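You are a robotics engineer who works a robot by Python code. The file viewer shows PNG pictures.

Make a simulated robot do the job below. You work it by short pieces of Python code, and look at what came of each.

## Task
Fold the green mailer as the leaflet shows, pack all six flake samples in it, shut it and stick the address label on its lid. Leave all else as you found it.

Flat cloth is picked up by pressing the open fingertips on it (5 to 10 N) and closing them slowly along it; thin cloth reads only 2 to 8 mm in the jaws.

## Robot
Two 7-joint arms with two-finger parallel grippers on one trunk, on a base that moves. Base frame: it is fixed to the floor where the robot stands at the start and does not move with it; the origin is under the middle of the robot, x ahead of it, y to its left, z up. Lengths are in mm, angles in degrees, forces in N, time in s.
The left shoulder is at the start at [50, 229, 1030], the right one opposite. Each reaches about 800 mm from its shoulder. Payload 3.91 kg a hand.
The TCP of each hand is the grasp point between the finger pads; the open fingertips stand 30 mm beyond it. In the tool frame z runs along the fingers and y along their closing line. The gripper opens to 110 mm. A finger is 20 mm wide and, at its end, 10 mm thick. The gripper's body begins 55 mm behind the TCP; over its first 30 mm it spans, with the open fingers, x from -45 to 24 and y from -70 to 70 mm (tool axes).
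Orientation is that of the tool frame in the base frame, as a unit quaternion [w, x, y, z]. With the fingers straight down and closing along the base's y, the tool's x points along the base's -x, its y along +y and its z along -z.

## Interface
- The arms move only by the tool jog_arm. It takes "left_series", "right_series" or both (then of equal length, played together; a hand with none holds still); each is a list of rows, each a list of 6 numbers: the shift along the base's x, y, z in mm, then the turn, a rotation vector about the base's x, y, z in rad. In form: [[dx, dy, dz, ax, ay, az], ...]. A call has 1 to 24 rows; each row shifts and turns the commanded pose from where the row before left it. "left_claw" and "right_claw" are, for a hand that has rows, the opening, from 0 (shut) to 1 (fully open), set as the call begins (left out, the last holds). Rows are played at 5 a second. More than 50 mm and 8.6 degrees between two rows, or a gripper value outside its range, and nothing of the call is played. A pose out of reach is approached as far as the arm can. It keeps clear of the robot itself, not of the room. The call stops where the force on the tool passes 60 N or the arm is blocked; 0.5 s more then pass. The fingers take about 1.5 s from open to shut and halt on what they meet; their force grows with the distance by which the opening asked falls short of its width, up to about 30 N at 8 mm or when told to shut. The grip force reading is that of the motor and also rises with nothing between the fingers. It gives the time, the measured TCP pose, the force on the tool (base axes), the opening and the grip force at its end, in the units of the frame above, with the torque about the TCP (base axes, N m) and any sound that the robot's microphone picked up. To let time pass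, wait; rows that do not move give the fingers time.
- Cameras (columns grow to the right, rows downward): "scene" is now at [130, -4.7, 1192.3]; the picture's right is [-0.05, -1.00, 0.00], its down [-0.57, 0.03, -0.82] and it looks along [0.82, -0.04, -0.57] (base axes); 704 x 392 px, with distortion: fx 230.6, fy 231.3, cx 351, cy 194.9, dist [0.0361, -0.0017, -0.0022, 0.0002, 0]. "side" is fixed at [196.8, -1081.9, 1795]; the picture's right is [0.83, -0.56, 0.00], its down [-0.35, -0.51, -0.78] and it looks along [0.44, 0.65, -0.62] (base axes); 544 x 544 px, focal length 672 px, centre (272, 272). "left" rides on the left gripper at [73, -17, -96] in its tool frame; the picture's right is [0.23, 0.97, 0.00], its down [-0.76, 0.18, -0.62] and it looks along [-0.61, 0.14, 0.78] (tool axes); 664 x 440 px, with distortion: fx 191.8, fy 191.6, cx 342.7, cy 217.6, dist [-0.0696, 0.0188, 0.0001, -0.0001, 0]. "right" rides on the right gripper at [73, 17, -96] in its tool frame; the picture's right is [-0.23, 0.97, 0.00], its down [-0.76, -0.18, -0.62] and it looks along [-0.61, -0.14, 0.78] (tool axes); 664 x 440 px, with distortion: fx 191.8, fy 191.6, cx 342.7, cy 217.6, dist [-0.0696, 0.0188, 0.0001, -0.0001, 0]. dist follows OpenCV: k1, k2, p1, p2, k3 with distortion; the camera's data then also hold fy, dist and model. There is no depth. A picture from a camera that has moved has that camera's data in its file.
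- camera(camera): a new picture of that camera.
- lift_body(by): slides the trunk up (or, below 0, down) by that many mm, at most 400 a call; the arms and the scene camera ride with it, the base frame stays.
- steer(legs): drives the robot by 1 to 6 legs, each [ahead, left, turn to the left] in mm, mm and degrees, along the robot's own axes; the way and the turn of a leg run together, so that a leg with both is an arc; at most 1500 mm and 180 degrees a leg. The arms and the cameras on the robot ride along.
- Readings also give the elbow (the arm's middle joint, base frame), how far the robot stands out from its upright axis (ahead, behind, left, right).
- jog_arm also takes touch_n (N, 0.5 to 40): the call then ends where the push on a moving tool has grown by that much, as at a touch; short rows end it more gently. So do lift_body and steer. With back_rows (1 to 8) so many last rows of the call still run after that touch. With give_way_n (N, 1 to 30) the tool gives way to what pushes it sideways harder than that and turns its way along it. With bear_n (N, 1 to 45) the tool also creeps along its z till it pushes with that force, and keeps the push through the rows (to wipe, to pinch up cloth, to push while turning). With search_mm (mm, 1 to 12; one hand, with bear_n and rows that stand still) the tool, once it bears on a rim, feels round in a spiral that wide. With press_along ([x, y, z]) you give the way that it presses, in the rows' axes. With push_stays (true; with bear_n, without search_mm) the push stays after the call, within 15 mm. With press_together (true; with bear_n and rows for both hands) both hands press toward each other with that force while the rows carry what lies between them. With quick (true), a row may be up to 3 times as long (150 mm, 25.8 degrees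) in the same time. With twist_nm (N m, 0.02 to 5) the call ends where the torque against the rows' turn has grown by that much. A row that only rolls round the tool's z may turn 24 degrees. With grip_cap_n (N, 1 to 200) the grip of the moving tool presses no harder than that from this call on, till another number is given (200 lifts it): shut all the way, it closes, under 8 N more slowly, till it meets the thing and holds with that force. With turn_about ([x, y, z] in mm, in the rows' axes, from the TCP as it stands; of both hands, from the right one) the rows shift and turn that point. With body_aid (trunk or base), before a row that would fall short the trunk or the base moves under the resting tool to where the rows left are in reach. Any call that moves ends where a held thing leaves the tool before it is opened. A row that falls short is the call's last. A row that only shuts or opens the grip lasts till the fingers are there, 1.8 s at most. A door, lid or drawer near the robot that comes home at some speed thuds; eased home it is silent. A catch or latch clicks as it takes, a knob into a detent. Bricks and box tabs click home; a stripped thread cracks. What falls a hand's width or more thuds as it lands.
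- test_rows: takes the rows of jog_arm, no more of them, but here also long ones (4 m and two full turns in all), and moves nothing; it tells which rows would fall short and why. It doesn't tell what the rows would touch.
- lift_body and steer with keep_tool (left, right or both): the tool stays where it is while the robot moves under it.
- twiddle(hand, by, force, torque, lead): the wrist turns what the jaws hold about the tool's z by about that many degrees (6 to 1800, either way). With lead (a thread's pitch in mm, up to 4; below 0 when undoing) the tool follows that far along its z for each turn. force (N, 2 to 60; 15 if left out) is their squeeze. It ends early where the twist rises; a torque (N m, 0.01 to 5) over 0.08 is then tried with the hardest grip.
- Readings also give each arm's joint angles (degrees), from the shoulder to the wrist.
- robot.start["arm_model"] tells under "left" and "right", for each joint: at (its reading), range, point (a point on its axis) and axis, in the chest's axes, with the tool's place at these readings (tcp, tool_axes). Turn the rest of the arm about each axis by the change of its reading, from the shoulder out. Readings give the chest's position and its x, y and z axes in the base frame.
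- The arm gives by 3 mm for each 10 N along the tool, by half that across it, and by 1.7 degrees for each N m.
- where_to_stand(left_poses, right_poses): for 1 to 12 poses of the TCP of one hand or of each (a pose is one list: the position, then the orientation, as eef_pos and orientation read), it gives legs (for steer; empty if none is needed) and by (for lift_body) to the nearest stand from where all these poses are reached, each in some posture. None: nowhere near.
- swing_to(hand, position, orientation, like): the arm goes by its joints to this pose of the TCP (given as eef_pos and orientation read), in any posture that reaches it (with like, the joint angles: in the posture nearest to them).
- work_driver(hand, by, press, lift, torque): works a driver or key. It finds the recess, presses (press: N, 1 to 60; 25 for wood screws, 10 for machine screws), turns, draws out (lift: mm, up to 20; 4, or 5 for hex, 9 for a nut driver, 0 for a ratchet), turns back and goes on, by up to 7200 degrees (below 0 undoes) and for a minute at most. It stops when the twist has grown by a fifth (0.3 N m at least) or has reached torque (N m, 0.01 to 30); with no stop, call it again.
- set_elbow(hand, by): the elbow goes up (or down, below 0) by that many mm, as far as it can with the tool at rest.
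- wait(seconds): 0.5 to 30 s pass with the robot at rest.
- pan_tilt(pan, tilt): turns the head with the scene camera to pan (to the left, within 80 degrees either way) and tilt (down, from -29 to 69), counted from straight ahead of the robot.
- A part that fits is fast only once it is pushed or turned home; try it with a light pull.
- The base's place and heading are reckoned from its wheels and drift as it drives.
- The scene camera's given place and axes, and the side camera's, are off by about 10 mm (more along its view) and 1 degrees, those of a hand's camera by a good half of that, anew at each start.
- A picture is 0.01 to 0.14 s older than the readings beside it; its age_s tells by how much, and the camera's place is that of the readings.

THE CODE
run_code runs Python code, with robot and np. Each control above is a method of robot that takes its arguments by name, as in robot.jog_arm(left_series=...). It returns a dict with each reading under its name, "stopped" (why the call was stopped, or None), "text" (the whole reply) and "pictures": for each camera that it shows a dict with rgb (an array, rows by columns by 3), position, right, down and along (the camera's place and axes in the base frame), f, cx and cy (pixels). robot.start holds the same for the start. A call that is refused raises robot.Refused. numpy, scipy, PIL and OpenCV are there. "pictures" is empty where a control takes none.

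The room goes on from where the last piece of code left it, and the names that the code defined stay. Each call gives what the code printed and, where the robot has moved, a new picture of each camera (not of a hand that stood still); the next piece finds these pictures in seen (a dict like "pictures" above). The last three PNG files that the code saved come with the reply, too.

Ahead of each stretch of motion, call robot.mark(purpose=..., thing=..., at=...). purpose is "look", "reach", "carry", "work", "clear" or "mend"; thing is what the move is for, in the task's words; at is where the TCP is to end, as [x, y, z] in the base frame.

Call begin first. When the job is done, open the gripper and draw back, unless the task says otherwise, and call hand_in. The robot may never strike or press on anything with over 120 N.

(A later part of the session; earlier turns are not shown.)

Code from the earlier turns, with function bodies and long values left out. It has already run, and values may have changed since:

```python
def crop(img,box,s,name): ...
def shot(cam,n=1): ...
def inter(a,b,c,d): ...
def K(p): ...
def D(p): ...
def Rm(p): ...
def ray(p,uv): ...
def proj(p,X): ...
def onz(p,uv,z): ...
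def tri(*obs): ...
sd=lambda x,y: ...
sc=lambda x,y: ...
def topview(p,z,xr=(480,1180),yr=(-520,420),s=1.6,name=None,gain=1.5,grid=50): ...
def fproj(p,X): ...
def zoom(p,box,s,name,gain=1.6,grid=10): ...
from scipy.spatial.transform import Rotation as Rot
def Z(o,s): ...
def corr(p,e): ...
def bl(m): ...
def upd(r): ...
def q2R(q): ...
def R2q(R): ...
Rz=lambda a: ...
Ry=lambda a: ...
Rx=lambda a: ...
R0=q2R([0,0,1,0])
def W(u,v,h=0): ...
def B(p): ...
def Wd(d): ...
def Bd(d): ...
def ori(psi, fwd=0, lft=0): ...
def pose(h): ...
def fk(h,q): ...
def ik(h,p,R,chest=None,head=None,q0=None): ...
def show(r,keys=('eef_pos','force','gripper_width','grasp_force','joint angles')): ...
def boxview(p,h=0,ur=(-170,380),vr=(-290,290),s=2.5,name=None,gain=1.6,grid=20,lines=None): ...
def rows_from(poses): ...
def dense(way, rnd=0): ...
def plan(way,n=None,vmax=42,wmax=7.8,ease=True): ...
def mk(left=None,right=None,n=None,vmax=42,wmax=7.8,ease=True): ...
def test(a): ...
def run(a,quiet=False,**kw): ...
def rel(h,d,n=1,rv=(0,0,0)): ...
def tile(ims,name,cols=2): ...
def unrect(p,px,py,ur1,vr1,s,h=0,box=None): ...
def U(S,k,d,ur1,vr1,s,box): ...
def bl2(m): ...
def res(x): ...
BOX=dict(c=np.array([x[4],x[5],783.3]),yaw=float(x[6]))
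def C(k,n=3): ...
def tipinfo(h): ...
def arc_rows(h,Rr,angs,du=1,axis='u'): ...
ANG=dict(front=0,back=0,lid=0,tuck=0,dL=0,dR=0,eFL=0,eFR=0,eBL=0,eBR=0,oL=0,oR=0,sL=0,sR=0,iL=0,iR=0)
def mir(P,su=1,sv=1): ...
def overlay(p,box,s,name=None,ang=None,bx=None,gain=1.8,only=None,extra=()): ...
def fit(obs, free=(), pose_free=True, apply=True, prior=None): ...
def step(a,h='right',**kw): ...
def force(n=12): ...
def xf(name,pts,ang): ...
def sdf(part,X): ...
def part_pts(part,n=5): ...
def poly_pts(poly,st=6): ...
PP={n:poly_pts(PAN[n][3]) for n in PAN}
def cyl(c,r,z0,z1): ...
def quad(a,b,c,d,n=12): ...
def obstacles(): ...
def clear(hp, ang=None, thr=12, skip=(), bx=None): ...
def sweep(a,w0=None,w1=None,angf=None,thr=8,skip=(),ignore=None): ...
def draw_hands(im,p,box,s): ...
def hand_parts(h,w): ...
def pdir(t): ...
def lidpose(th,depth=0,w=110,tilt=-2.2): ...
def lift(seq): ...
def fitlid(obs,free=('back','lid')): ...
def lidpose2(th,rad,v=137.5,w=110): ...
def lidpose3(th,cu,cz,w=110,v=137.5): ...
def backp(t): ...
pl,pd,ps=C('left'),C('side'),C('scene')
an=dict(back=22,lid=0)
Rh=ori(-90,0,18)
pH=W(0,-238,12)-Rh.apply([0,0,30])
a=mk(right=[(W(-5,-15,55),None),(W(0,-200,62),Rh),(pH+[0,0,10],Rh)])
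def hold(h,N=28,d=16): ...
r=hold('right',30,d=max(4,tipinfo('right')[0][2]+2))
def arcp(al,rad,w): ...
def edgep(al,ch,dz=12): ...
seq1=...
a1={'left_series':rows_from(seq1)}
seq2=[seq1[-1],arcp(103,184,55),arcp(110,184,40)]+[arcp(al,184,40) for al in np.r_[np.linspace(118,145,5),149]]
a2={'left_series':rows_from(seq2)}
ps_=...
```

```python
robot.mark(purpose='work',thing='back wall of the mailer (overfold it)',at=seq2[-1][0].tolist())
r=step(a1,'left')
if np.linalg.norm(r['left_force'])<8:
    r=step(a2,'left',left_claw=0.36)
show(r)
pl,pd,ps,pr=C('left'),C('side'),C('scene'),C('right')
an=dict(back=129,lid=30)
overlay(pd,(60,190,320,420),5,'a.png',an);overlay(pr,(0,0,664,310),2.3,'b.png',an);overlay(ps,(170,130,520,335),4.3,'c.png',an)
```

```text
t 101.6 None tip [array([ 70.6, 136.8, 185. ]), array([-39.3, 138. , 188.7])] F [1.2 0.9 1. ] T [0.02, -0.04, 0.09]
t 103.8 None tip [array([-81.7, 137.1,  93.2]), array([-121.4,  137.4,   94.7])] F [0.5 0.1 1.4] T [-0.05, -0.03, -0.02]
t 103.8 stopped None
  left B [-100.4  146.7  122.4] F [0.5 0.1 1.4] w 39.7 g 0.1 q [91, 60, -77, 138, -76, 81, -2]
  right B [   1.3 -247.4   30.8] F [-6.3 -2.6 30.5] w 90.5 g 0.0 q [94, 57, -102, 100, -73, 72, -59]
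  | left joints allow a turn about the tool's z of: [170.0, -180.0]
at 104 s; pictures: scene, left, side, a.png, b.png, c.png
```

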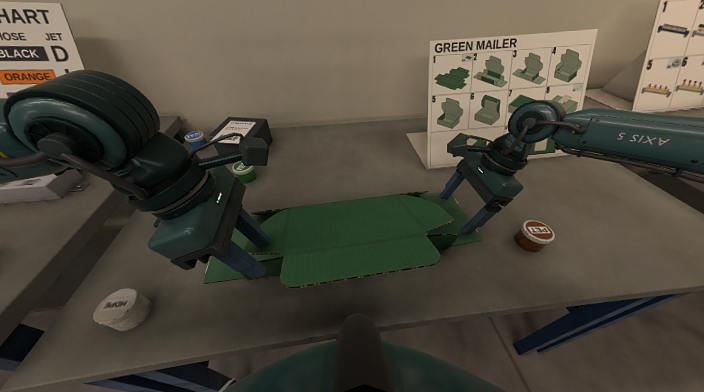

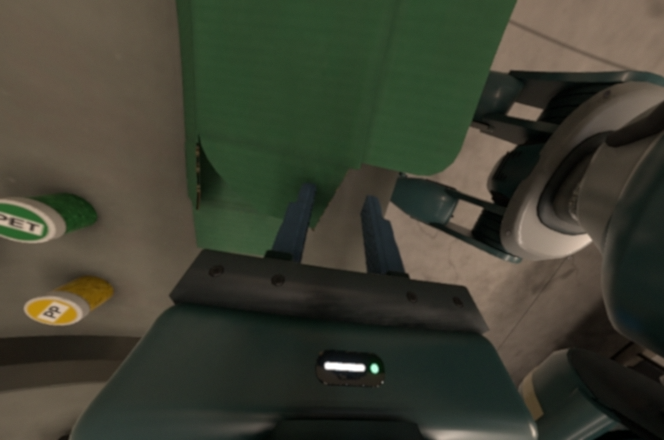

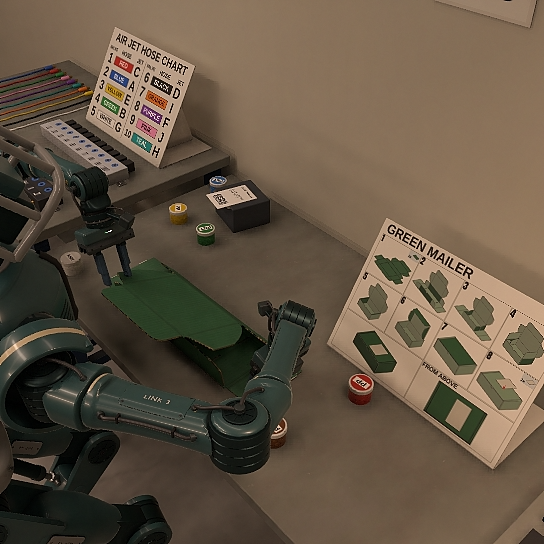

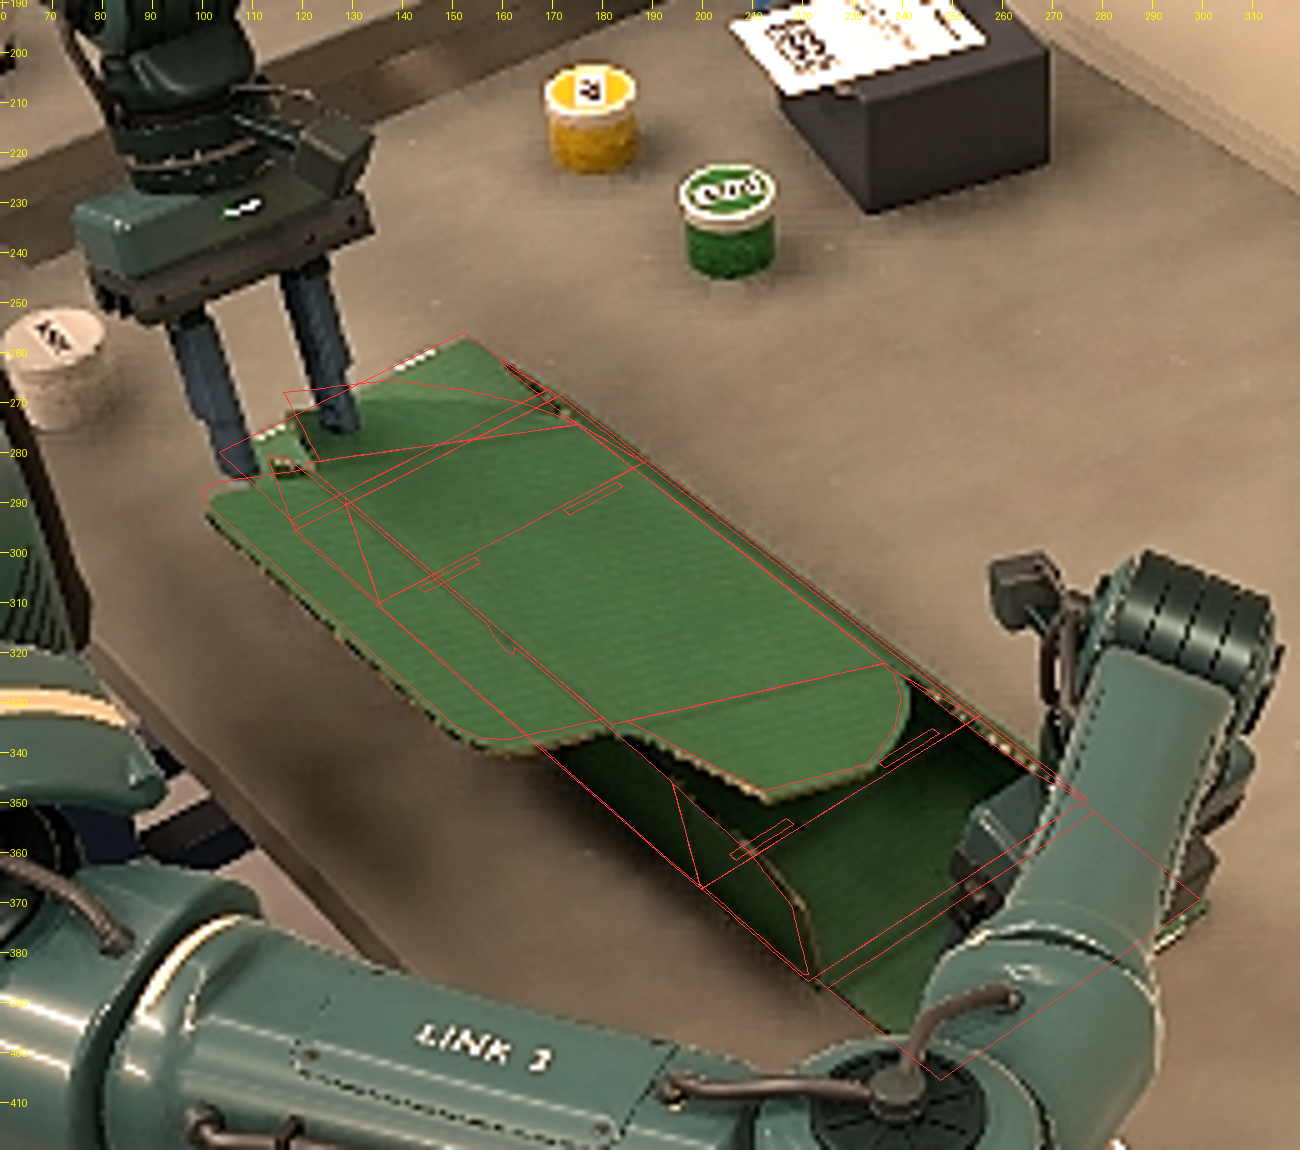

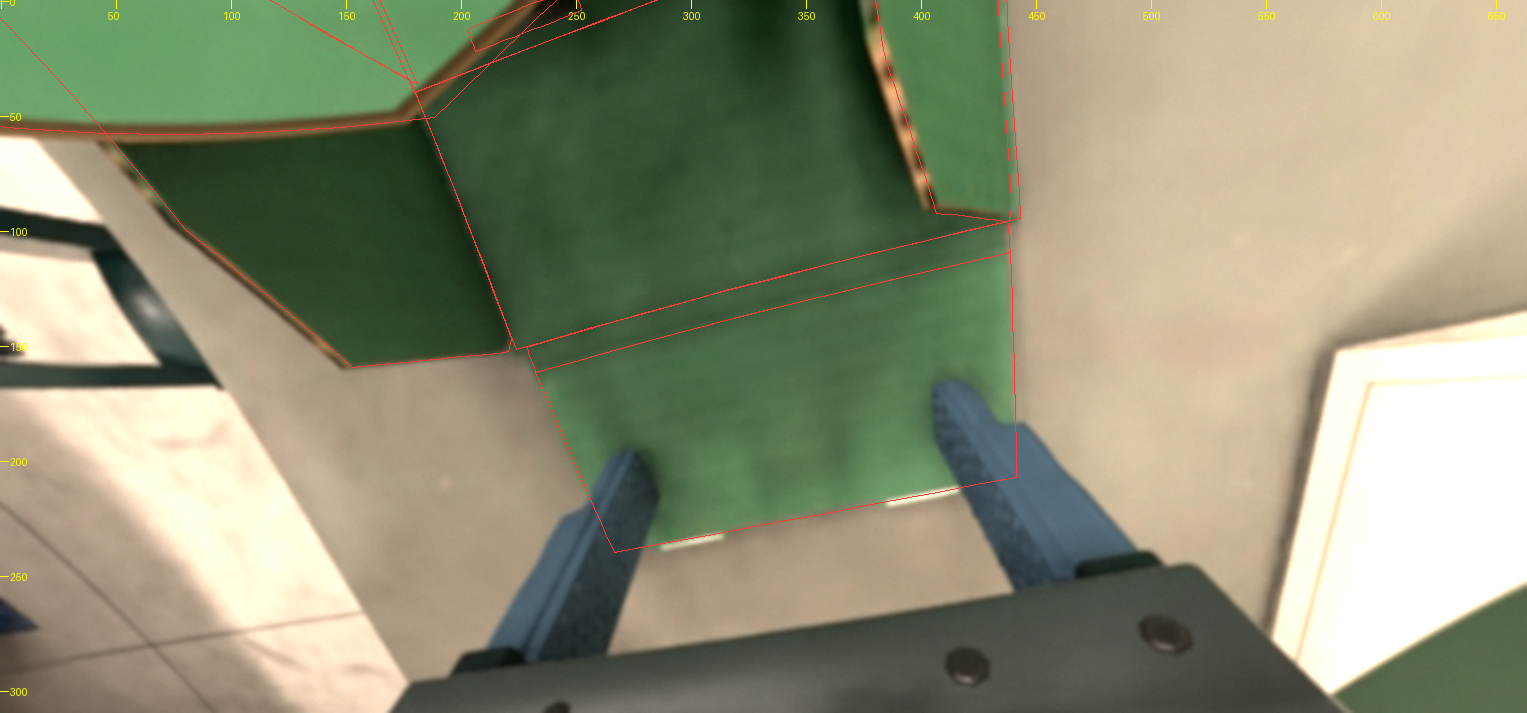

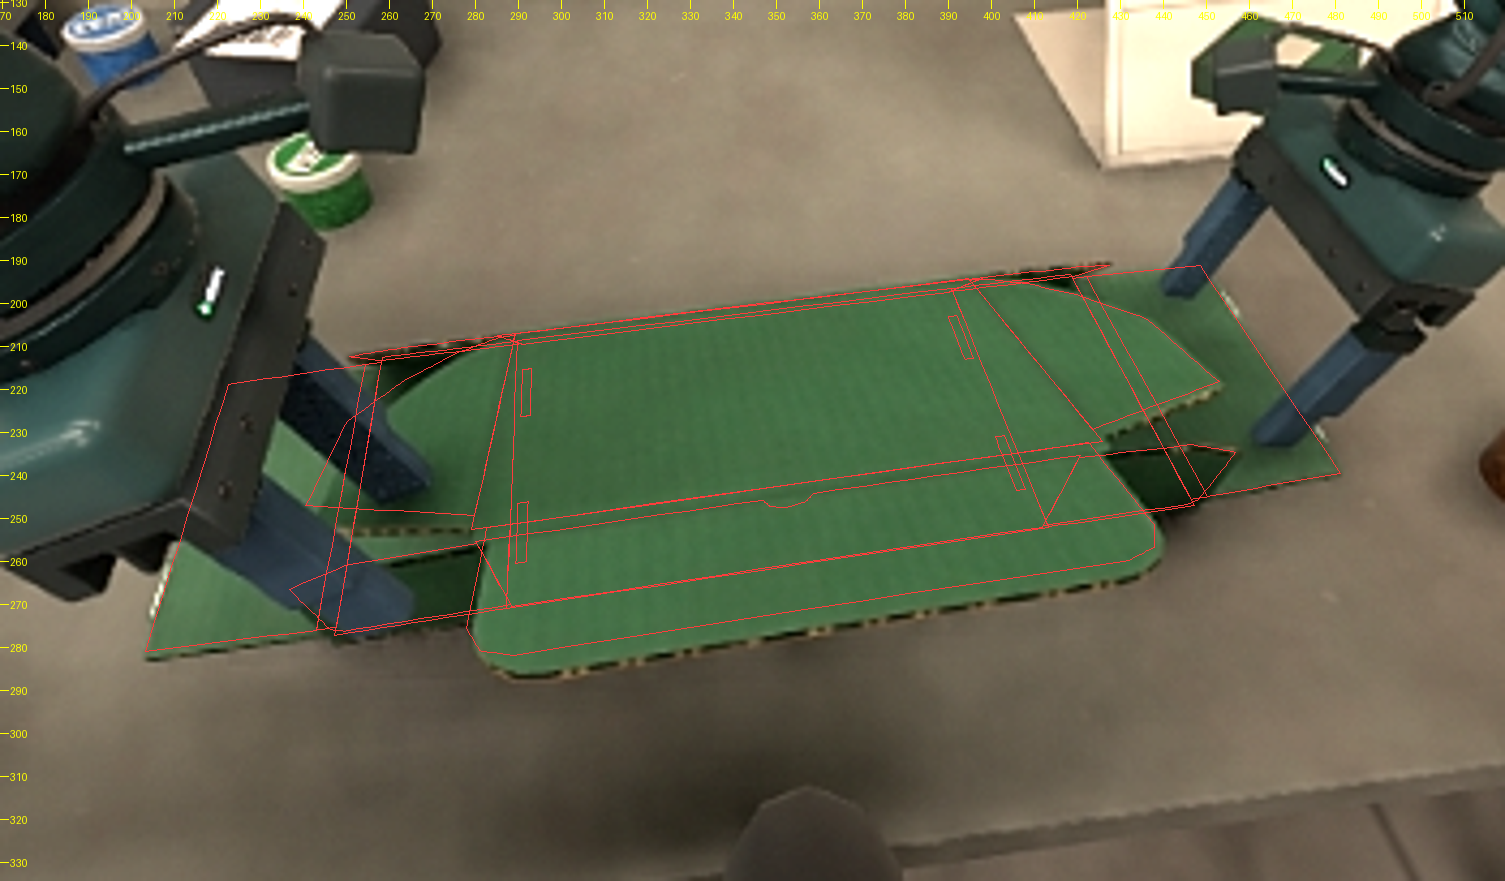

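```python
robot.mark(purpose='clear',thing='lid and back wall of the mailer',at=arcp(84,184,40)[0].tolist())
seq3=[pose('left')]+[arcp(al,184,40) for al in (145,137,128,119,110,101,93,88)]
r=step({'left_series':rows_from(seq3)},'left',left_claw=0.75)
pl,pd,ps,pr=C('left'),C('side'),C('scene'),C('right')
an=dict(back=88,lid=10)
overlay(pd,(80,160,340,420),4.5,'a.png',an);overlay(pr,(0,0,664,310),2.3,'b.png',an);overlay(pl,(100,0,664,310),2.6,'c.png',an)
```

```text
t 105.8 None tip [array([106.2, 137.4, 183.2]), array([ 23.5, 137.7, 186.2])] F [-0.1  0.2 -0.3] T [-0.0, -0.02, 0.02]
at 106 s; pictures: scene, left, side, a.png, b.png, c.png
```

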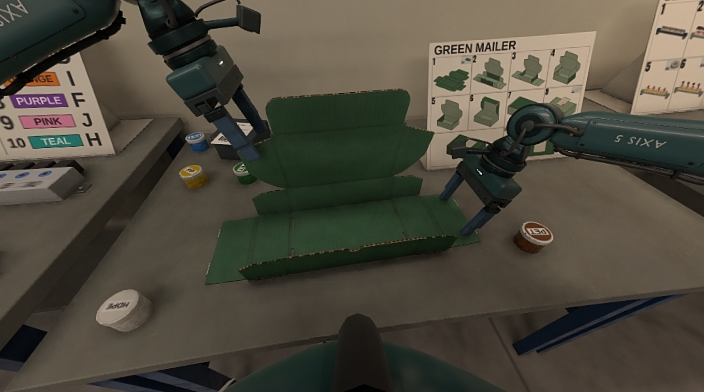

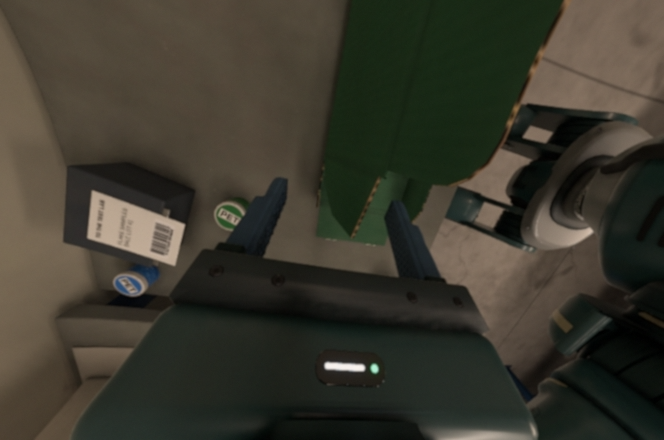

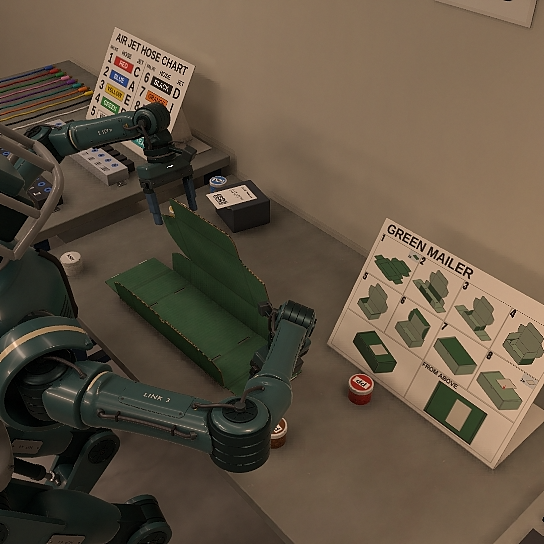

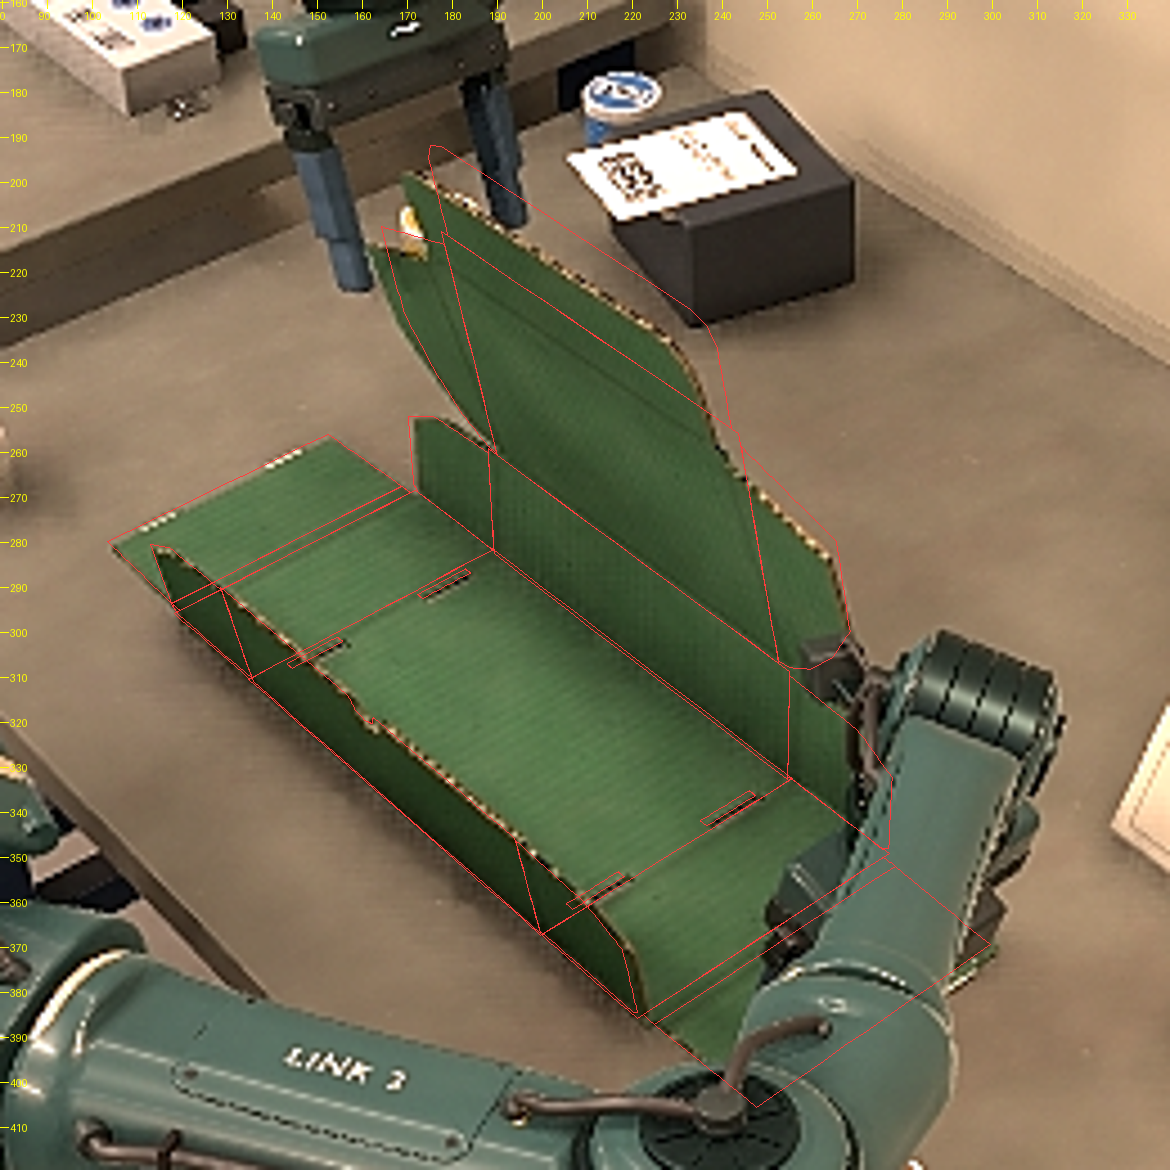

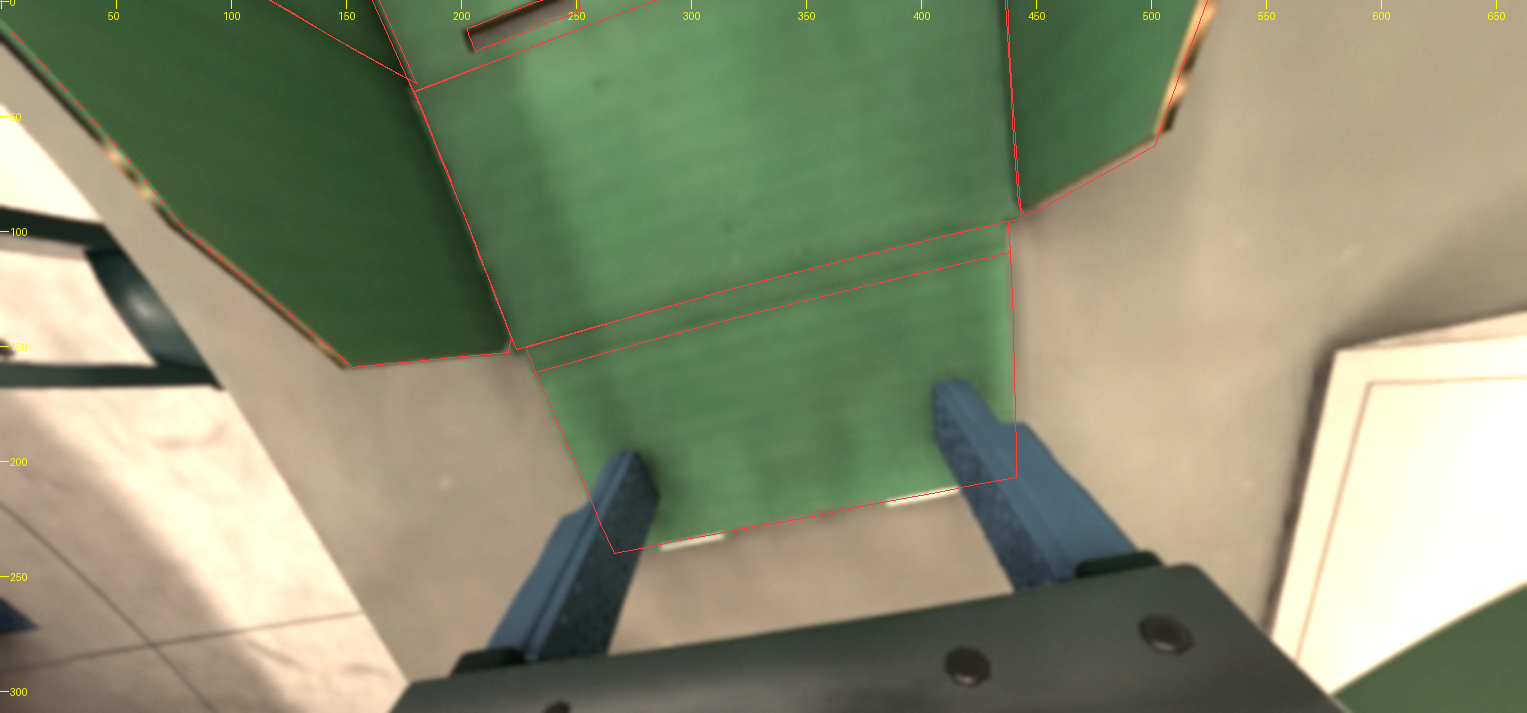

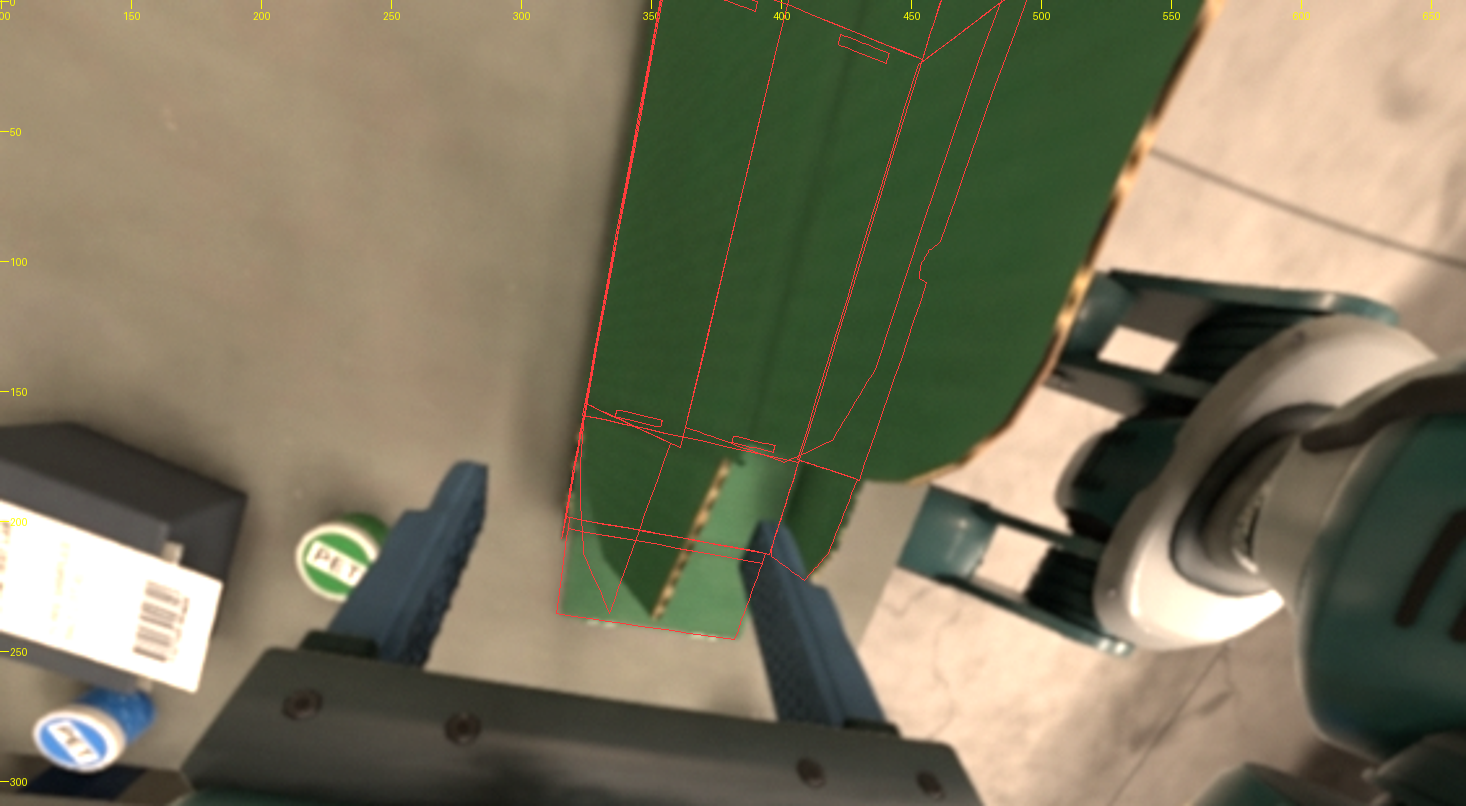

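```python
a=Z((100,0),2.6);b=Z((0,0),2.3);ANG.update(back=87,lid=17)
fitlid([(pl,'lid',((295,0,-2.4),(295,100,-2.4)),a(852,0)),(pl,'lid',((295,0,-2.4),(295,100,-2.4)),a(760,420)),(pl,'dL',(267,170,-1.2),a(657,615)),(pl,'dL',(287,110,-1.2),a(727,462)),(pr,'eBR',(128,-190),b(1157,134)),(pr,'eBR',((141,-166),(128,-190)),b(1195,20))])
def frameR(z,y):
    z=np.array(z,float);z/=np.linalg.norm(z);y=np.array(y,float);y-=z*(y@z);y/=np.linalg.norm(y)
    return Rz(BOX['yaw'])*Rot.from_matrix(np.array([np.cross(y,z),y,z]).T)
def pvec(pn,d,ang): X=xf(pn,[(0,0,0),tuple(d)],ang);return X[1]-X[0]
def lidgrasp(lid,back=None,lean=42,tip=(232,106),out=0):
    an={**ANG,'lid':lid,'back':back or ANG['back']};l=np.radians(lean)
    R=frameR(pvec('lid',(-np.cos(l),-np.sin(l),0),an),pvec('lid',(0,0,1),an))
    return W(*xf('lid',[(*tip,-1.2)],an)[0])-R.apply([0,0,30+out]),R
g=lidgrasp(ANG['lid'])
a=mk(left=[lidgrasp(ANG['lid'],out=25),g]);test(a);sweep(a,w1=dict(left=50),thr=14)
test({'left_series':a['left_series']+rows_from([lidgrasp(l) for l in np.linspace(ANG['lid'],-22,7)])})
```

```text
shift [0. 0.] dyaw 0.00 {'back': 87.9, 'lid': 18.2} res [ 4.5 -1.8 -1.7  0.1  1.5 -2.7 -0.3  5.   1.2]
6 rows: every row is in reach
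clearance: [(0.9, 'r', 'tipm', 'iR', 'row0'), (0.9, 'r', 'tipp', 'iR', 'row0'), (12.0, 'l', 'tipp', 'dL', 'row2'), (13.3, 'l', 'finp', 'dL', 'row2')]
12 rows: every row is in reach
at 106 s; pictures: scene, side
```

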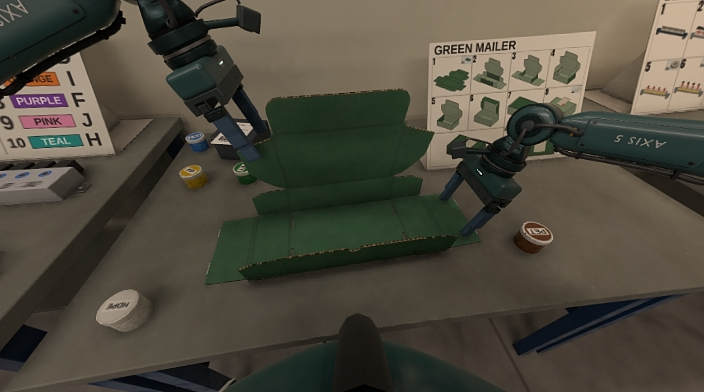

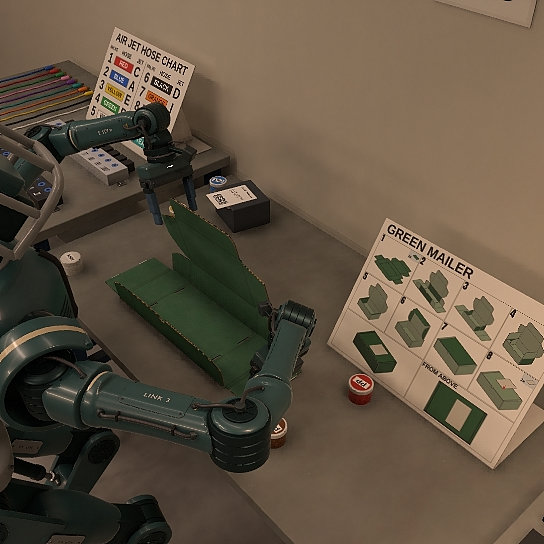

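```python
robot.mark(purpose='reach',thing='lid of the mailer',at=g[0].tolist())
r=step(a,'left',left_claw=0.45)
r=step(rel('left',(0,0,0),1),'left',left_claw=0.0,grip_cap_n=25);print(r['left_gripper_width'],r['left_grasp_force'])
robot.mark(purpose='work',thing='lid of the mailer (stand it upright)',at=lidgrasp(0)[0].tolist())
r=step({'left_series':rows_from([lidgrasp(l) for l in np.r_[ANG['lid'],15,np.linspace(8,-20,5),-23]])},'left')
q1=(C('side'),C('right'))
r=step({'left_series':rows_from([lidgrasp(l) for l in (-23,-17,-10,-4,-2)])},'left')
r=step(rel('left',(0,0,0),2),'left',left_claw=0.5)
pl,pd,ps,pr=C('left'),C('side'),C('scene'),C('right')
tile([overlay(q1[0],(120,150,330,380),3.6,None,dict(lid=-20)),overlay(pd,(120,150,330,380),3.6,None,dict(lid=0))],'a.png')
tile([overlay(q1[1],(350,0,664,200),2.4,None,dict(lid=-20)),overlay(pr,(350,0,664,200),2.4,None,dict(lid=0))],'b.png');overlay(pl,(100,0,664,310),2.6,'c.png',dict(lid=0))
```

```text
t 107.5 None tip [array([ 79.9, 106. , 157.7]), array([ 32.4, 106.1, 143.8])] F [0.4 0.2 0.1] T [0.0, 0.0, -0.01]
t 109.8 None tip [array([ 57.7, 106. , 151.4]), array([ 55.2, 106. , 150.7])] F [-1.5 -1.9  0.5] T [-0.02, 0.21, -0.02]
2.6 30.0
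t 111.6 None tip [array([120.6, 107.1, 145.1]), array([118.2, 107.1, 146.2])] F [3.8 2.6 1.7] T [-0.06, -0.42, 0.14]
t 112.7 None tip [array([ 87. , 105.9, 152.7]), array([ 84.4, 105.9, 152.9])] F [-0.1  4.2  3.4] T [-0.06, 0.05, 0.05]
t 114.3 None tip [array([115.1, 104.6, 151. ]), array([ 60.6, 104.8, 154.8])] F [ 0.3  0.9 -0.2] T [-0.01, 0.02, 0.01]
at 114 s; pictures: scene, left, side, a.png, b.png, c.png
```

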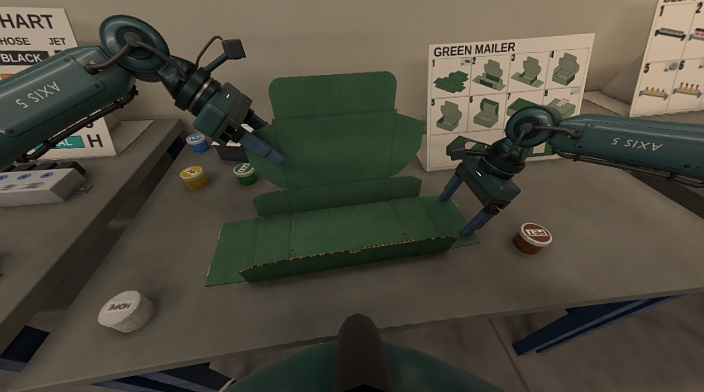

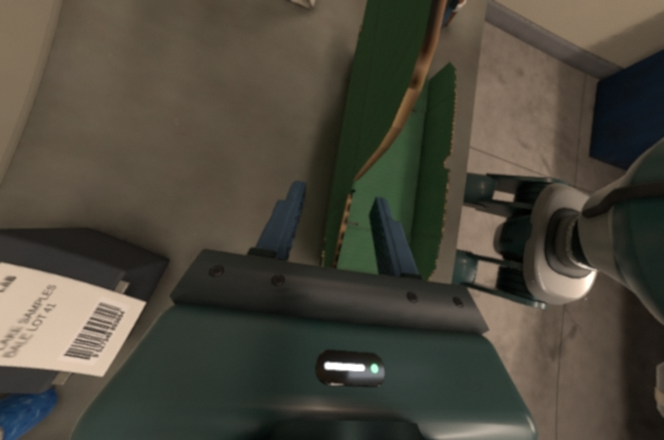

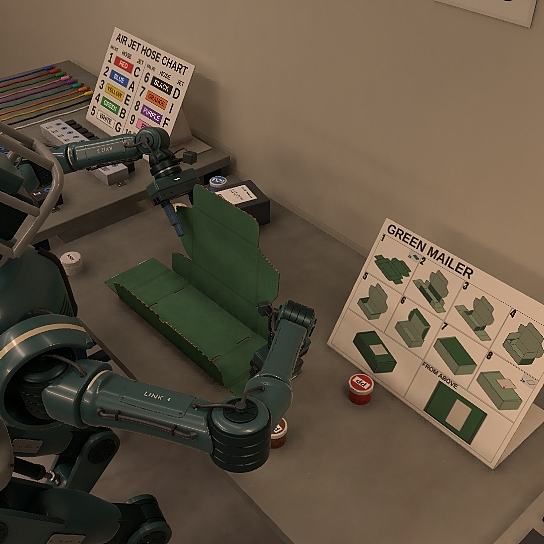

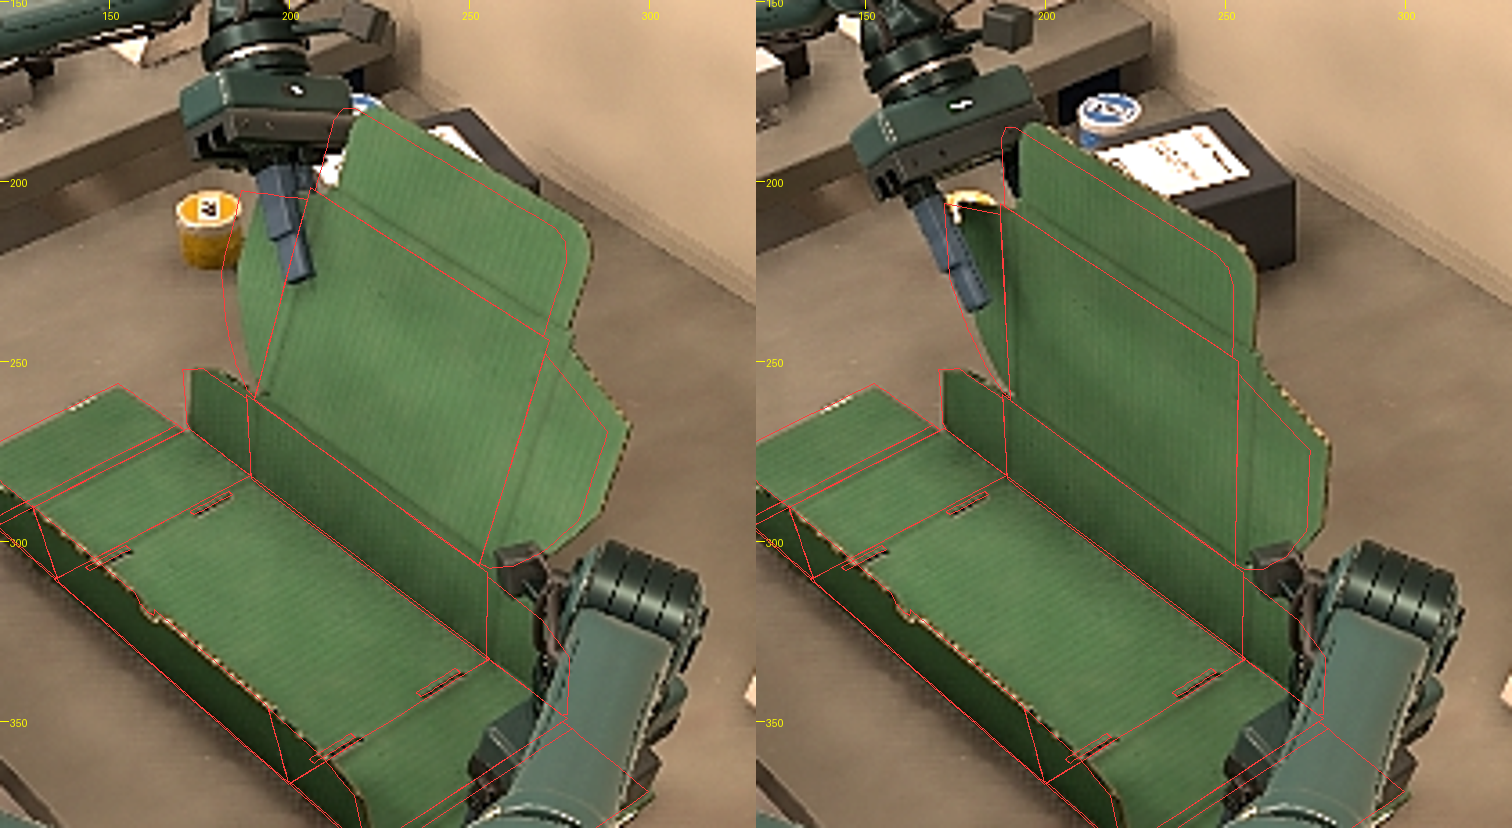

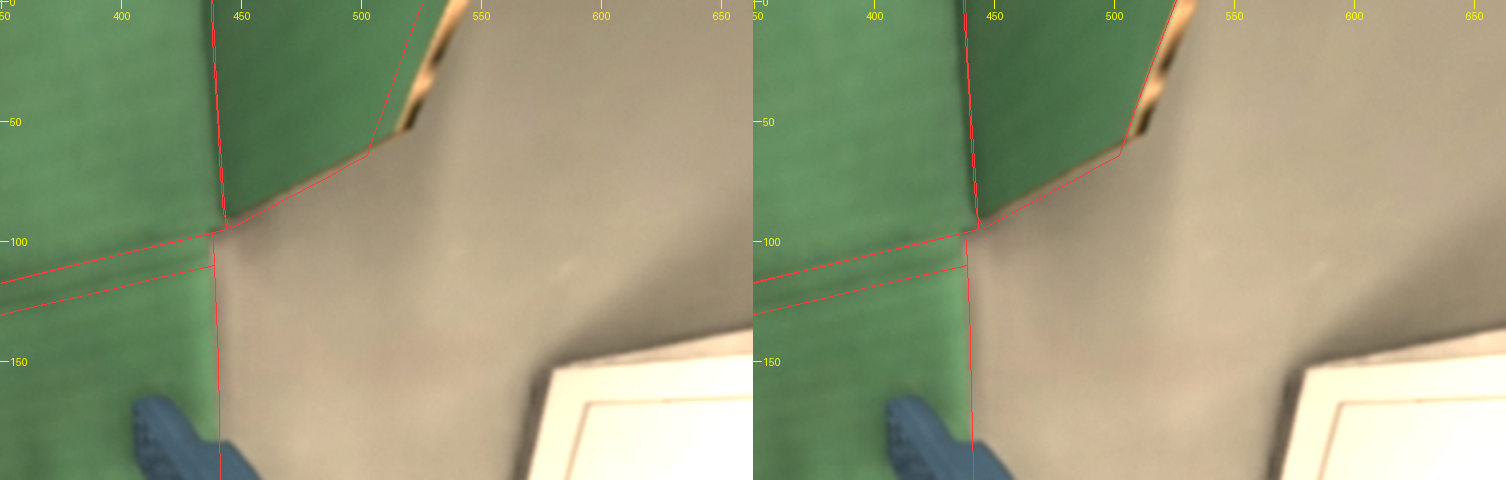

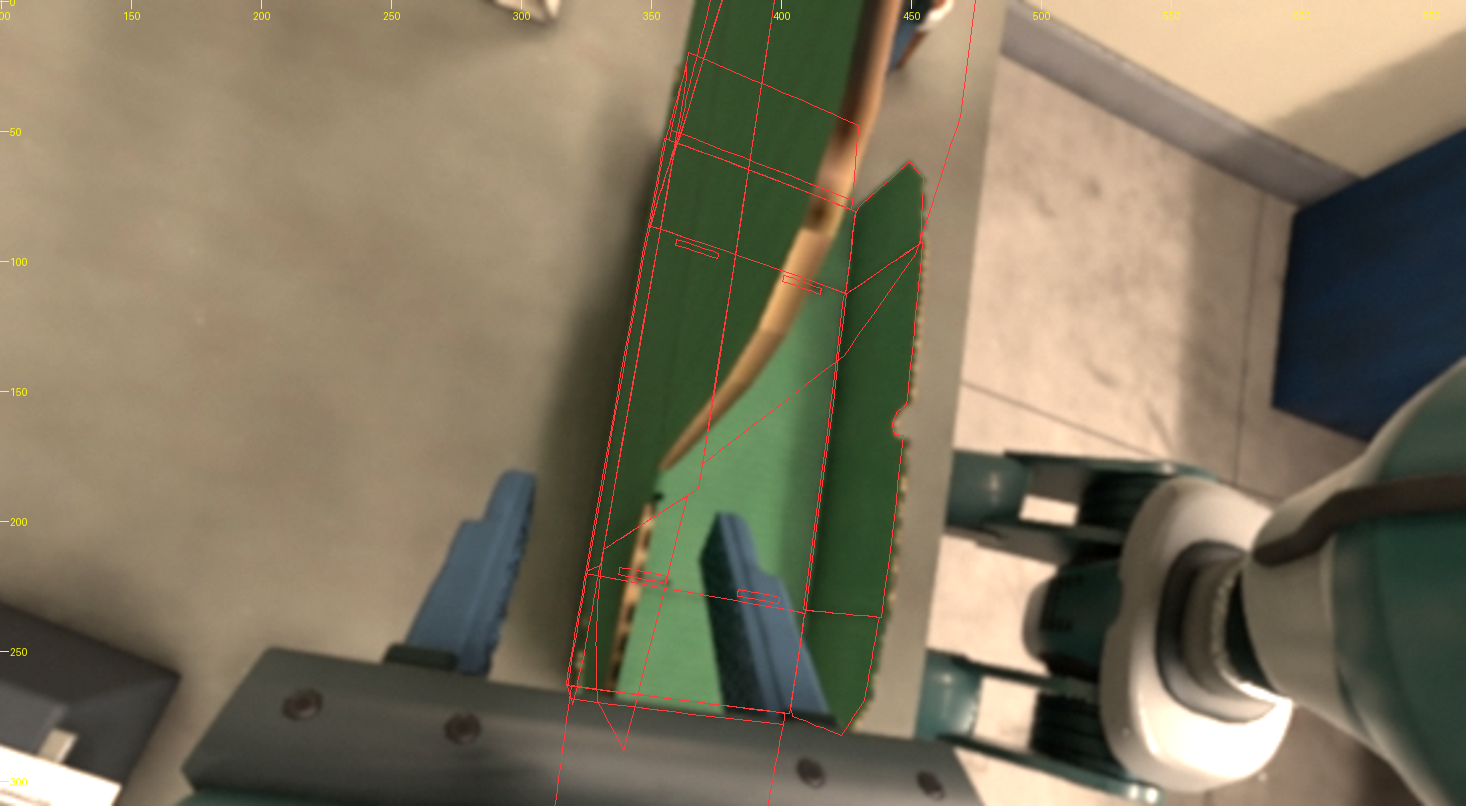

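```python
ANG.update(back=86,lid=-2,front=83)
def tip_pose(tipB,R): return W(*tipB)-R.apply([0,0,30]),R
def ear_touch(h,p,R,name,guess,w=0,parts=('tipp','tipm','finp','finm')):
    HP=hand_parts(h,w)
    for e in np.arange(guess+30,guess-40,-0.5):
        X=R.inv().apply(BOX['c']+Rz(BOX['yaw']).apply(xf(name,PP[name],{**ANG,name:e}))-p)
        if min(sdf(HP[k],X).min() for k in parts)<1.2: return e
def earpose(name,e,rad=48,z=26,off=12,yaw=0,lean=45):
    su=1 if name[1]=='B' else -1;sv=1 if name[2]=='L' else -1;t=np.radians(e)
    d=np.array([-su*np.sin(t),sv*np.cos(t)]);n=np.array([su*np.cos(t),sv*np.sin(t)])
    c=np.array([su*78.,sv*118.])+rad*d+off*n
    R=Rz(BOX['yaw'])*Rz(yaw*su*sv)*Rx(-lean*sv)*R0
    return tip_pose([*c,z],R)
def earseq(name,es,**k): return [earpose(name,e,yaw=np.interp(e,[40,135],[0,18]),off=np.interp(e,[0,60,90,135],[13,13,8,10]),**k) for e in es]
es=[-8,0,20,40,60,80,100,120,135]
for nm in('eBL','eFL'):
  for e,(p,R) in zip(es,earseq(nm,es)):
    et=ear_touch('left',p,R,nm,e);print(nm,e,et,[c for c in clear({'left':(p,R,0)},{nm:et or e},thr=14) if c[3]!=nm])
```

```text
eBL -8 -4.0 [(9.3, 'l', 'body', 'dL')]
eBL 0 2.5 [(11.6, 'l', 'body', 'dL')]
eBL 20 20.5 [(13.1, 'l', 'body', 'dL')]
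eBL 40 39.5 [(11.6, 'l', 'body', 'dL')]
eBL 60 59.5 []
eBL 80 79.5 []
eBL 100 98.5 []
eBL 120 120.0 []
eBL 135 134.0 []
eFL -8 -1.0 []
eFL 0 5.5 []
eFL 20 22.5 []
eFL 40 40.5 []
eFL 60 59.5 []
eFL 80 79.0 []
eFL 100 98.0 []
eFL 120 118.5 []
eFL 135 132.5 []
at 114 s; pictures: none, as the robot has not moved
```

```python
p,R=pose('left')
a0=mk(left=[(p+Wd([3,85,10]),R)],n=3,ease=False)
robot.mark(purpose='reach',thing='back left ear of the mailer',at=earpose('eBL',-14,rad=52,off=13)[0].tolist())
sweep(a0,thr=10);r=step(a0,'left')
e0=earpose('eBL',-14,rad=52,off=13)
a=mk(left=[(e0[0]+Wd([8,25,35]),e0[1]),e0]);test(a);sweep(a,w1=dict(left=0),thr=14)
```

```text
clearance: [(0.8, 'r', 'tipm', 'iR', 'row0'), (0.8, 'r', 'tipp', 'iR', 'row0')]
t 115.5 None tip [array([115.1, 189.4, 158.3]), array([ 60.6, 189.6, 162.3])] F [0.9 0.5 0.1] T [-0.0, -0.01, 0.04]
15 rows: every row is in reach
clearance: [(0.8, 'r', 'tipm', 'iR', 'row0'), (0.8, 'r', 'tipp', 'iR', 'row0'), (10.8, 'l', 'finm', 'eBL', 'row15'), (10.9, 'l', 'body', 'dL', 'row15'), (11.4, 'l', 'finp', 'eBL', 'row15'), (12.4, 'l', 'tipm', 'eBL', 'row15'), (12.7, 'l', 'tipm', 'dL', 'row3'), (12.9, 'l', 'tipp', 'eBL', 'row15'), (13.3, 'l', 'tipp', 'dL', 'row4')]
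at 116 s; pictures: scene, left, side
```

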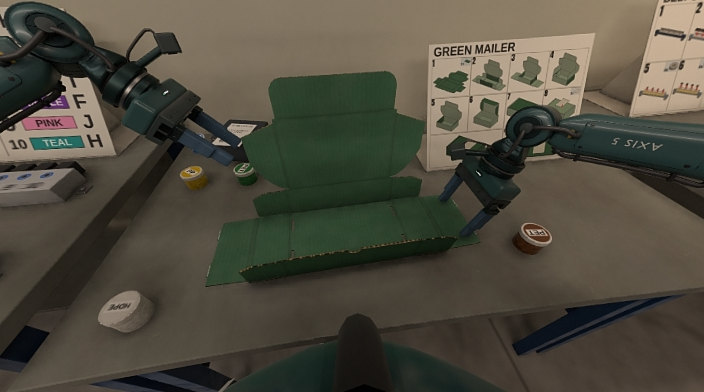

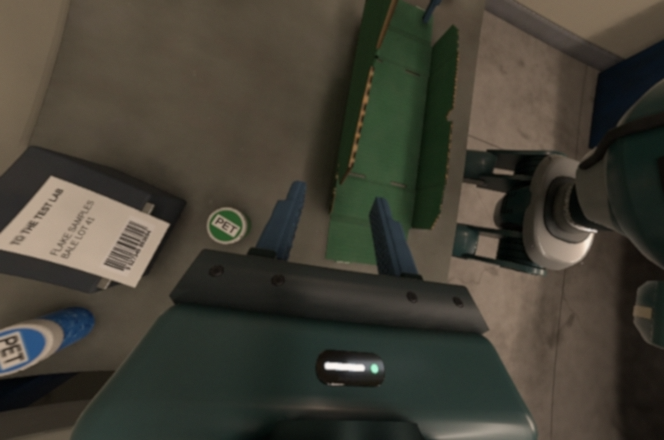

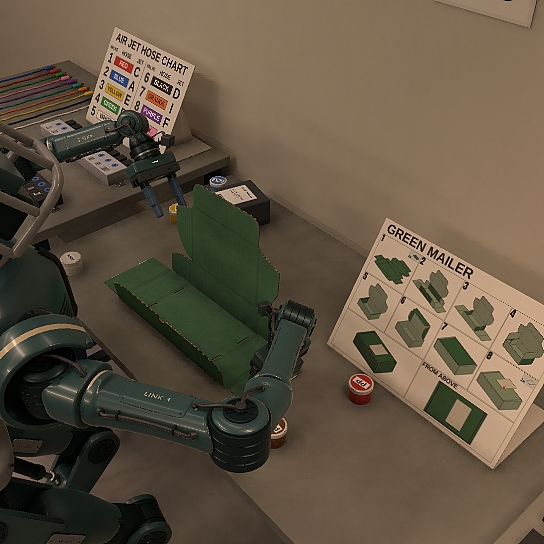

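```python
LAB=[C('left',4)]
r=step(a,'left',left_claw=0.0,grip_cap_n=200)
robot.mark(purpose='work',thing='back left ear of the mailer (fold in)',at=earpose('eBL',135)[0].tolist())
def earfold(nm,emax=135):
    es=np.r_[-3,np.linspace(12,emax-6,8),emax]
    return [earpose(nm,e,yaw=np.interp(e,[40,135],[0,18]),off=np.interp(e,[0,60,90,135],[13,13,8,10]),rad=np.interp(e,[0,50],[52,48])) for e in es]
sq=earfold('eBL');a={'left_series':rows_from([pose('left')]+sq)};test(a)
r=step(a,'left')
q1=(C('scene'),C('left'))
a=mk(left=[earseq('eBL',[110])[0],earseq('eBL',[72])[0]],n=4);r=step(a,'left')
pl,ps=C('left'),C('scene')
tile([overlay(q1[0],(190,160,340,300),5,None,dict(eBL=134)),overlay(ps,(190,160,340,300),5,None,dict(eBL=90))],'a.png')
tile([overlay(q1[1],(100,0,480,290),2,None,dict(eBL=134)),overlay(pl,(100,0,480,290),2,None,dict(eBL=90))],'b.png')
```

```text
t 119.1 None tip [array([105.1, 165.8,  28.1]), array([105.1, 165.8,  28.1])] F [ 0.6 -0.2  0.2] T [0.03, -0.01, 0.03]
10 rows: every row is in reach
t 121.6 None tip [array([36.2, 91. , 26.9]), array([36.2, 91. , 26.9])] F [-1.4  0.2 -0.1] T [0.0, 0.0, 0.01]
t 122.9 None tip [array([ 33. , 143.2,  24.9]), array([ 33. , 143.2,  24.9])] F [-0.3  0.7 -0.6] T [0.0, 0.01, -0.01]
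at 123 s; pictures: scene, left, side, a.png, b.png
```

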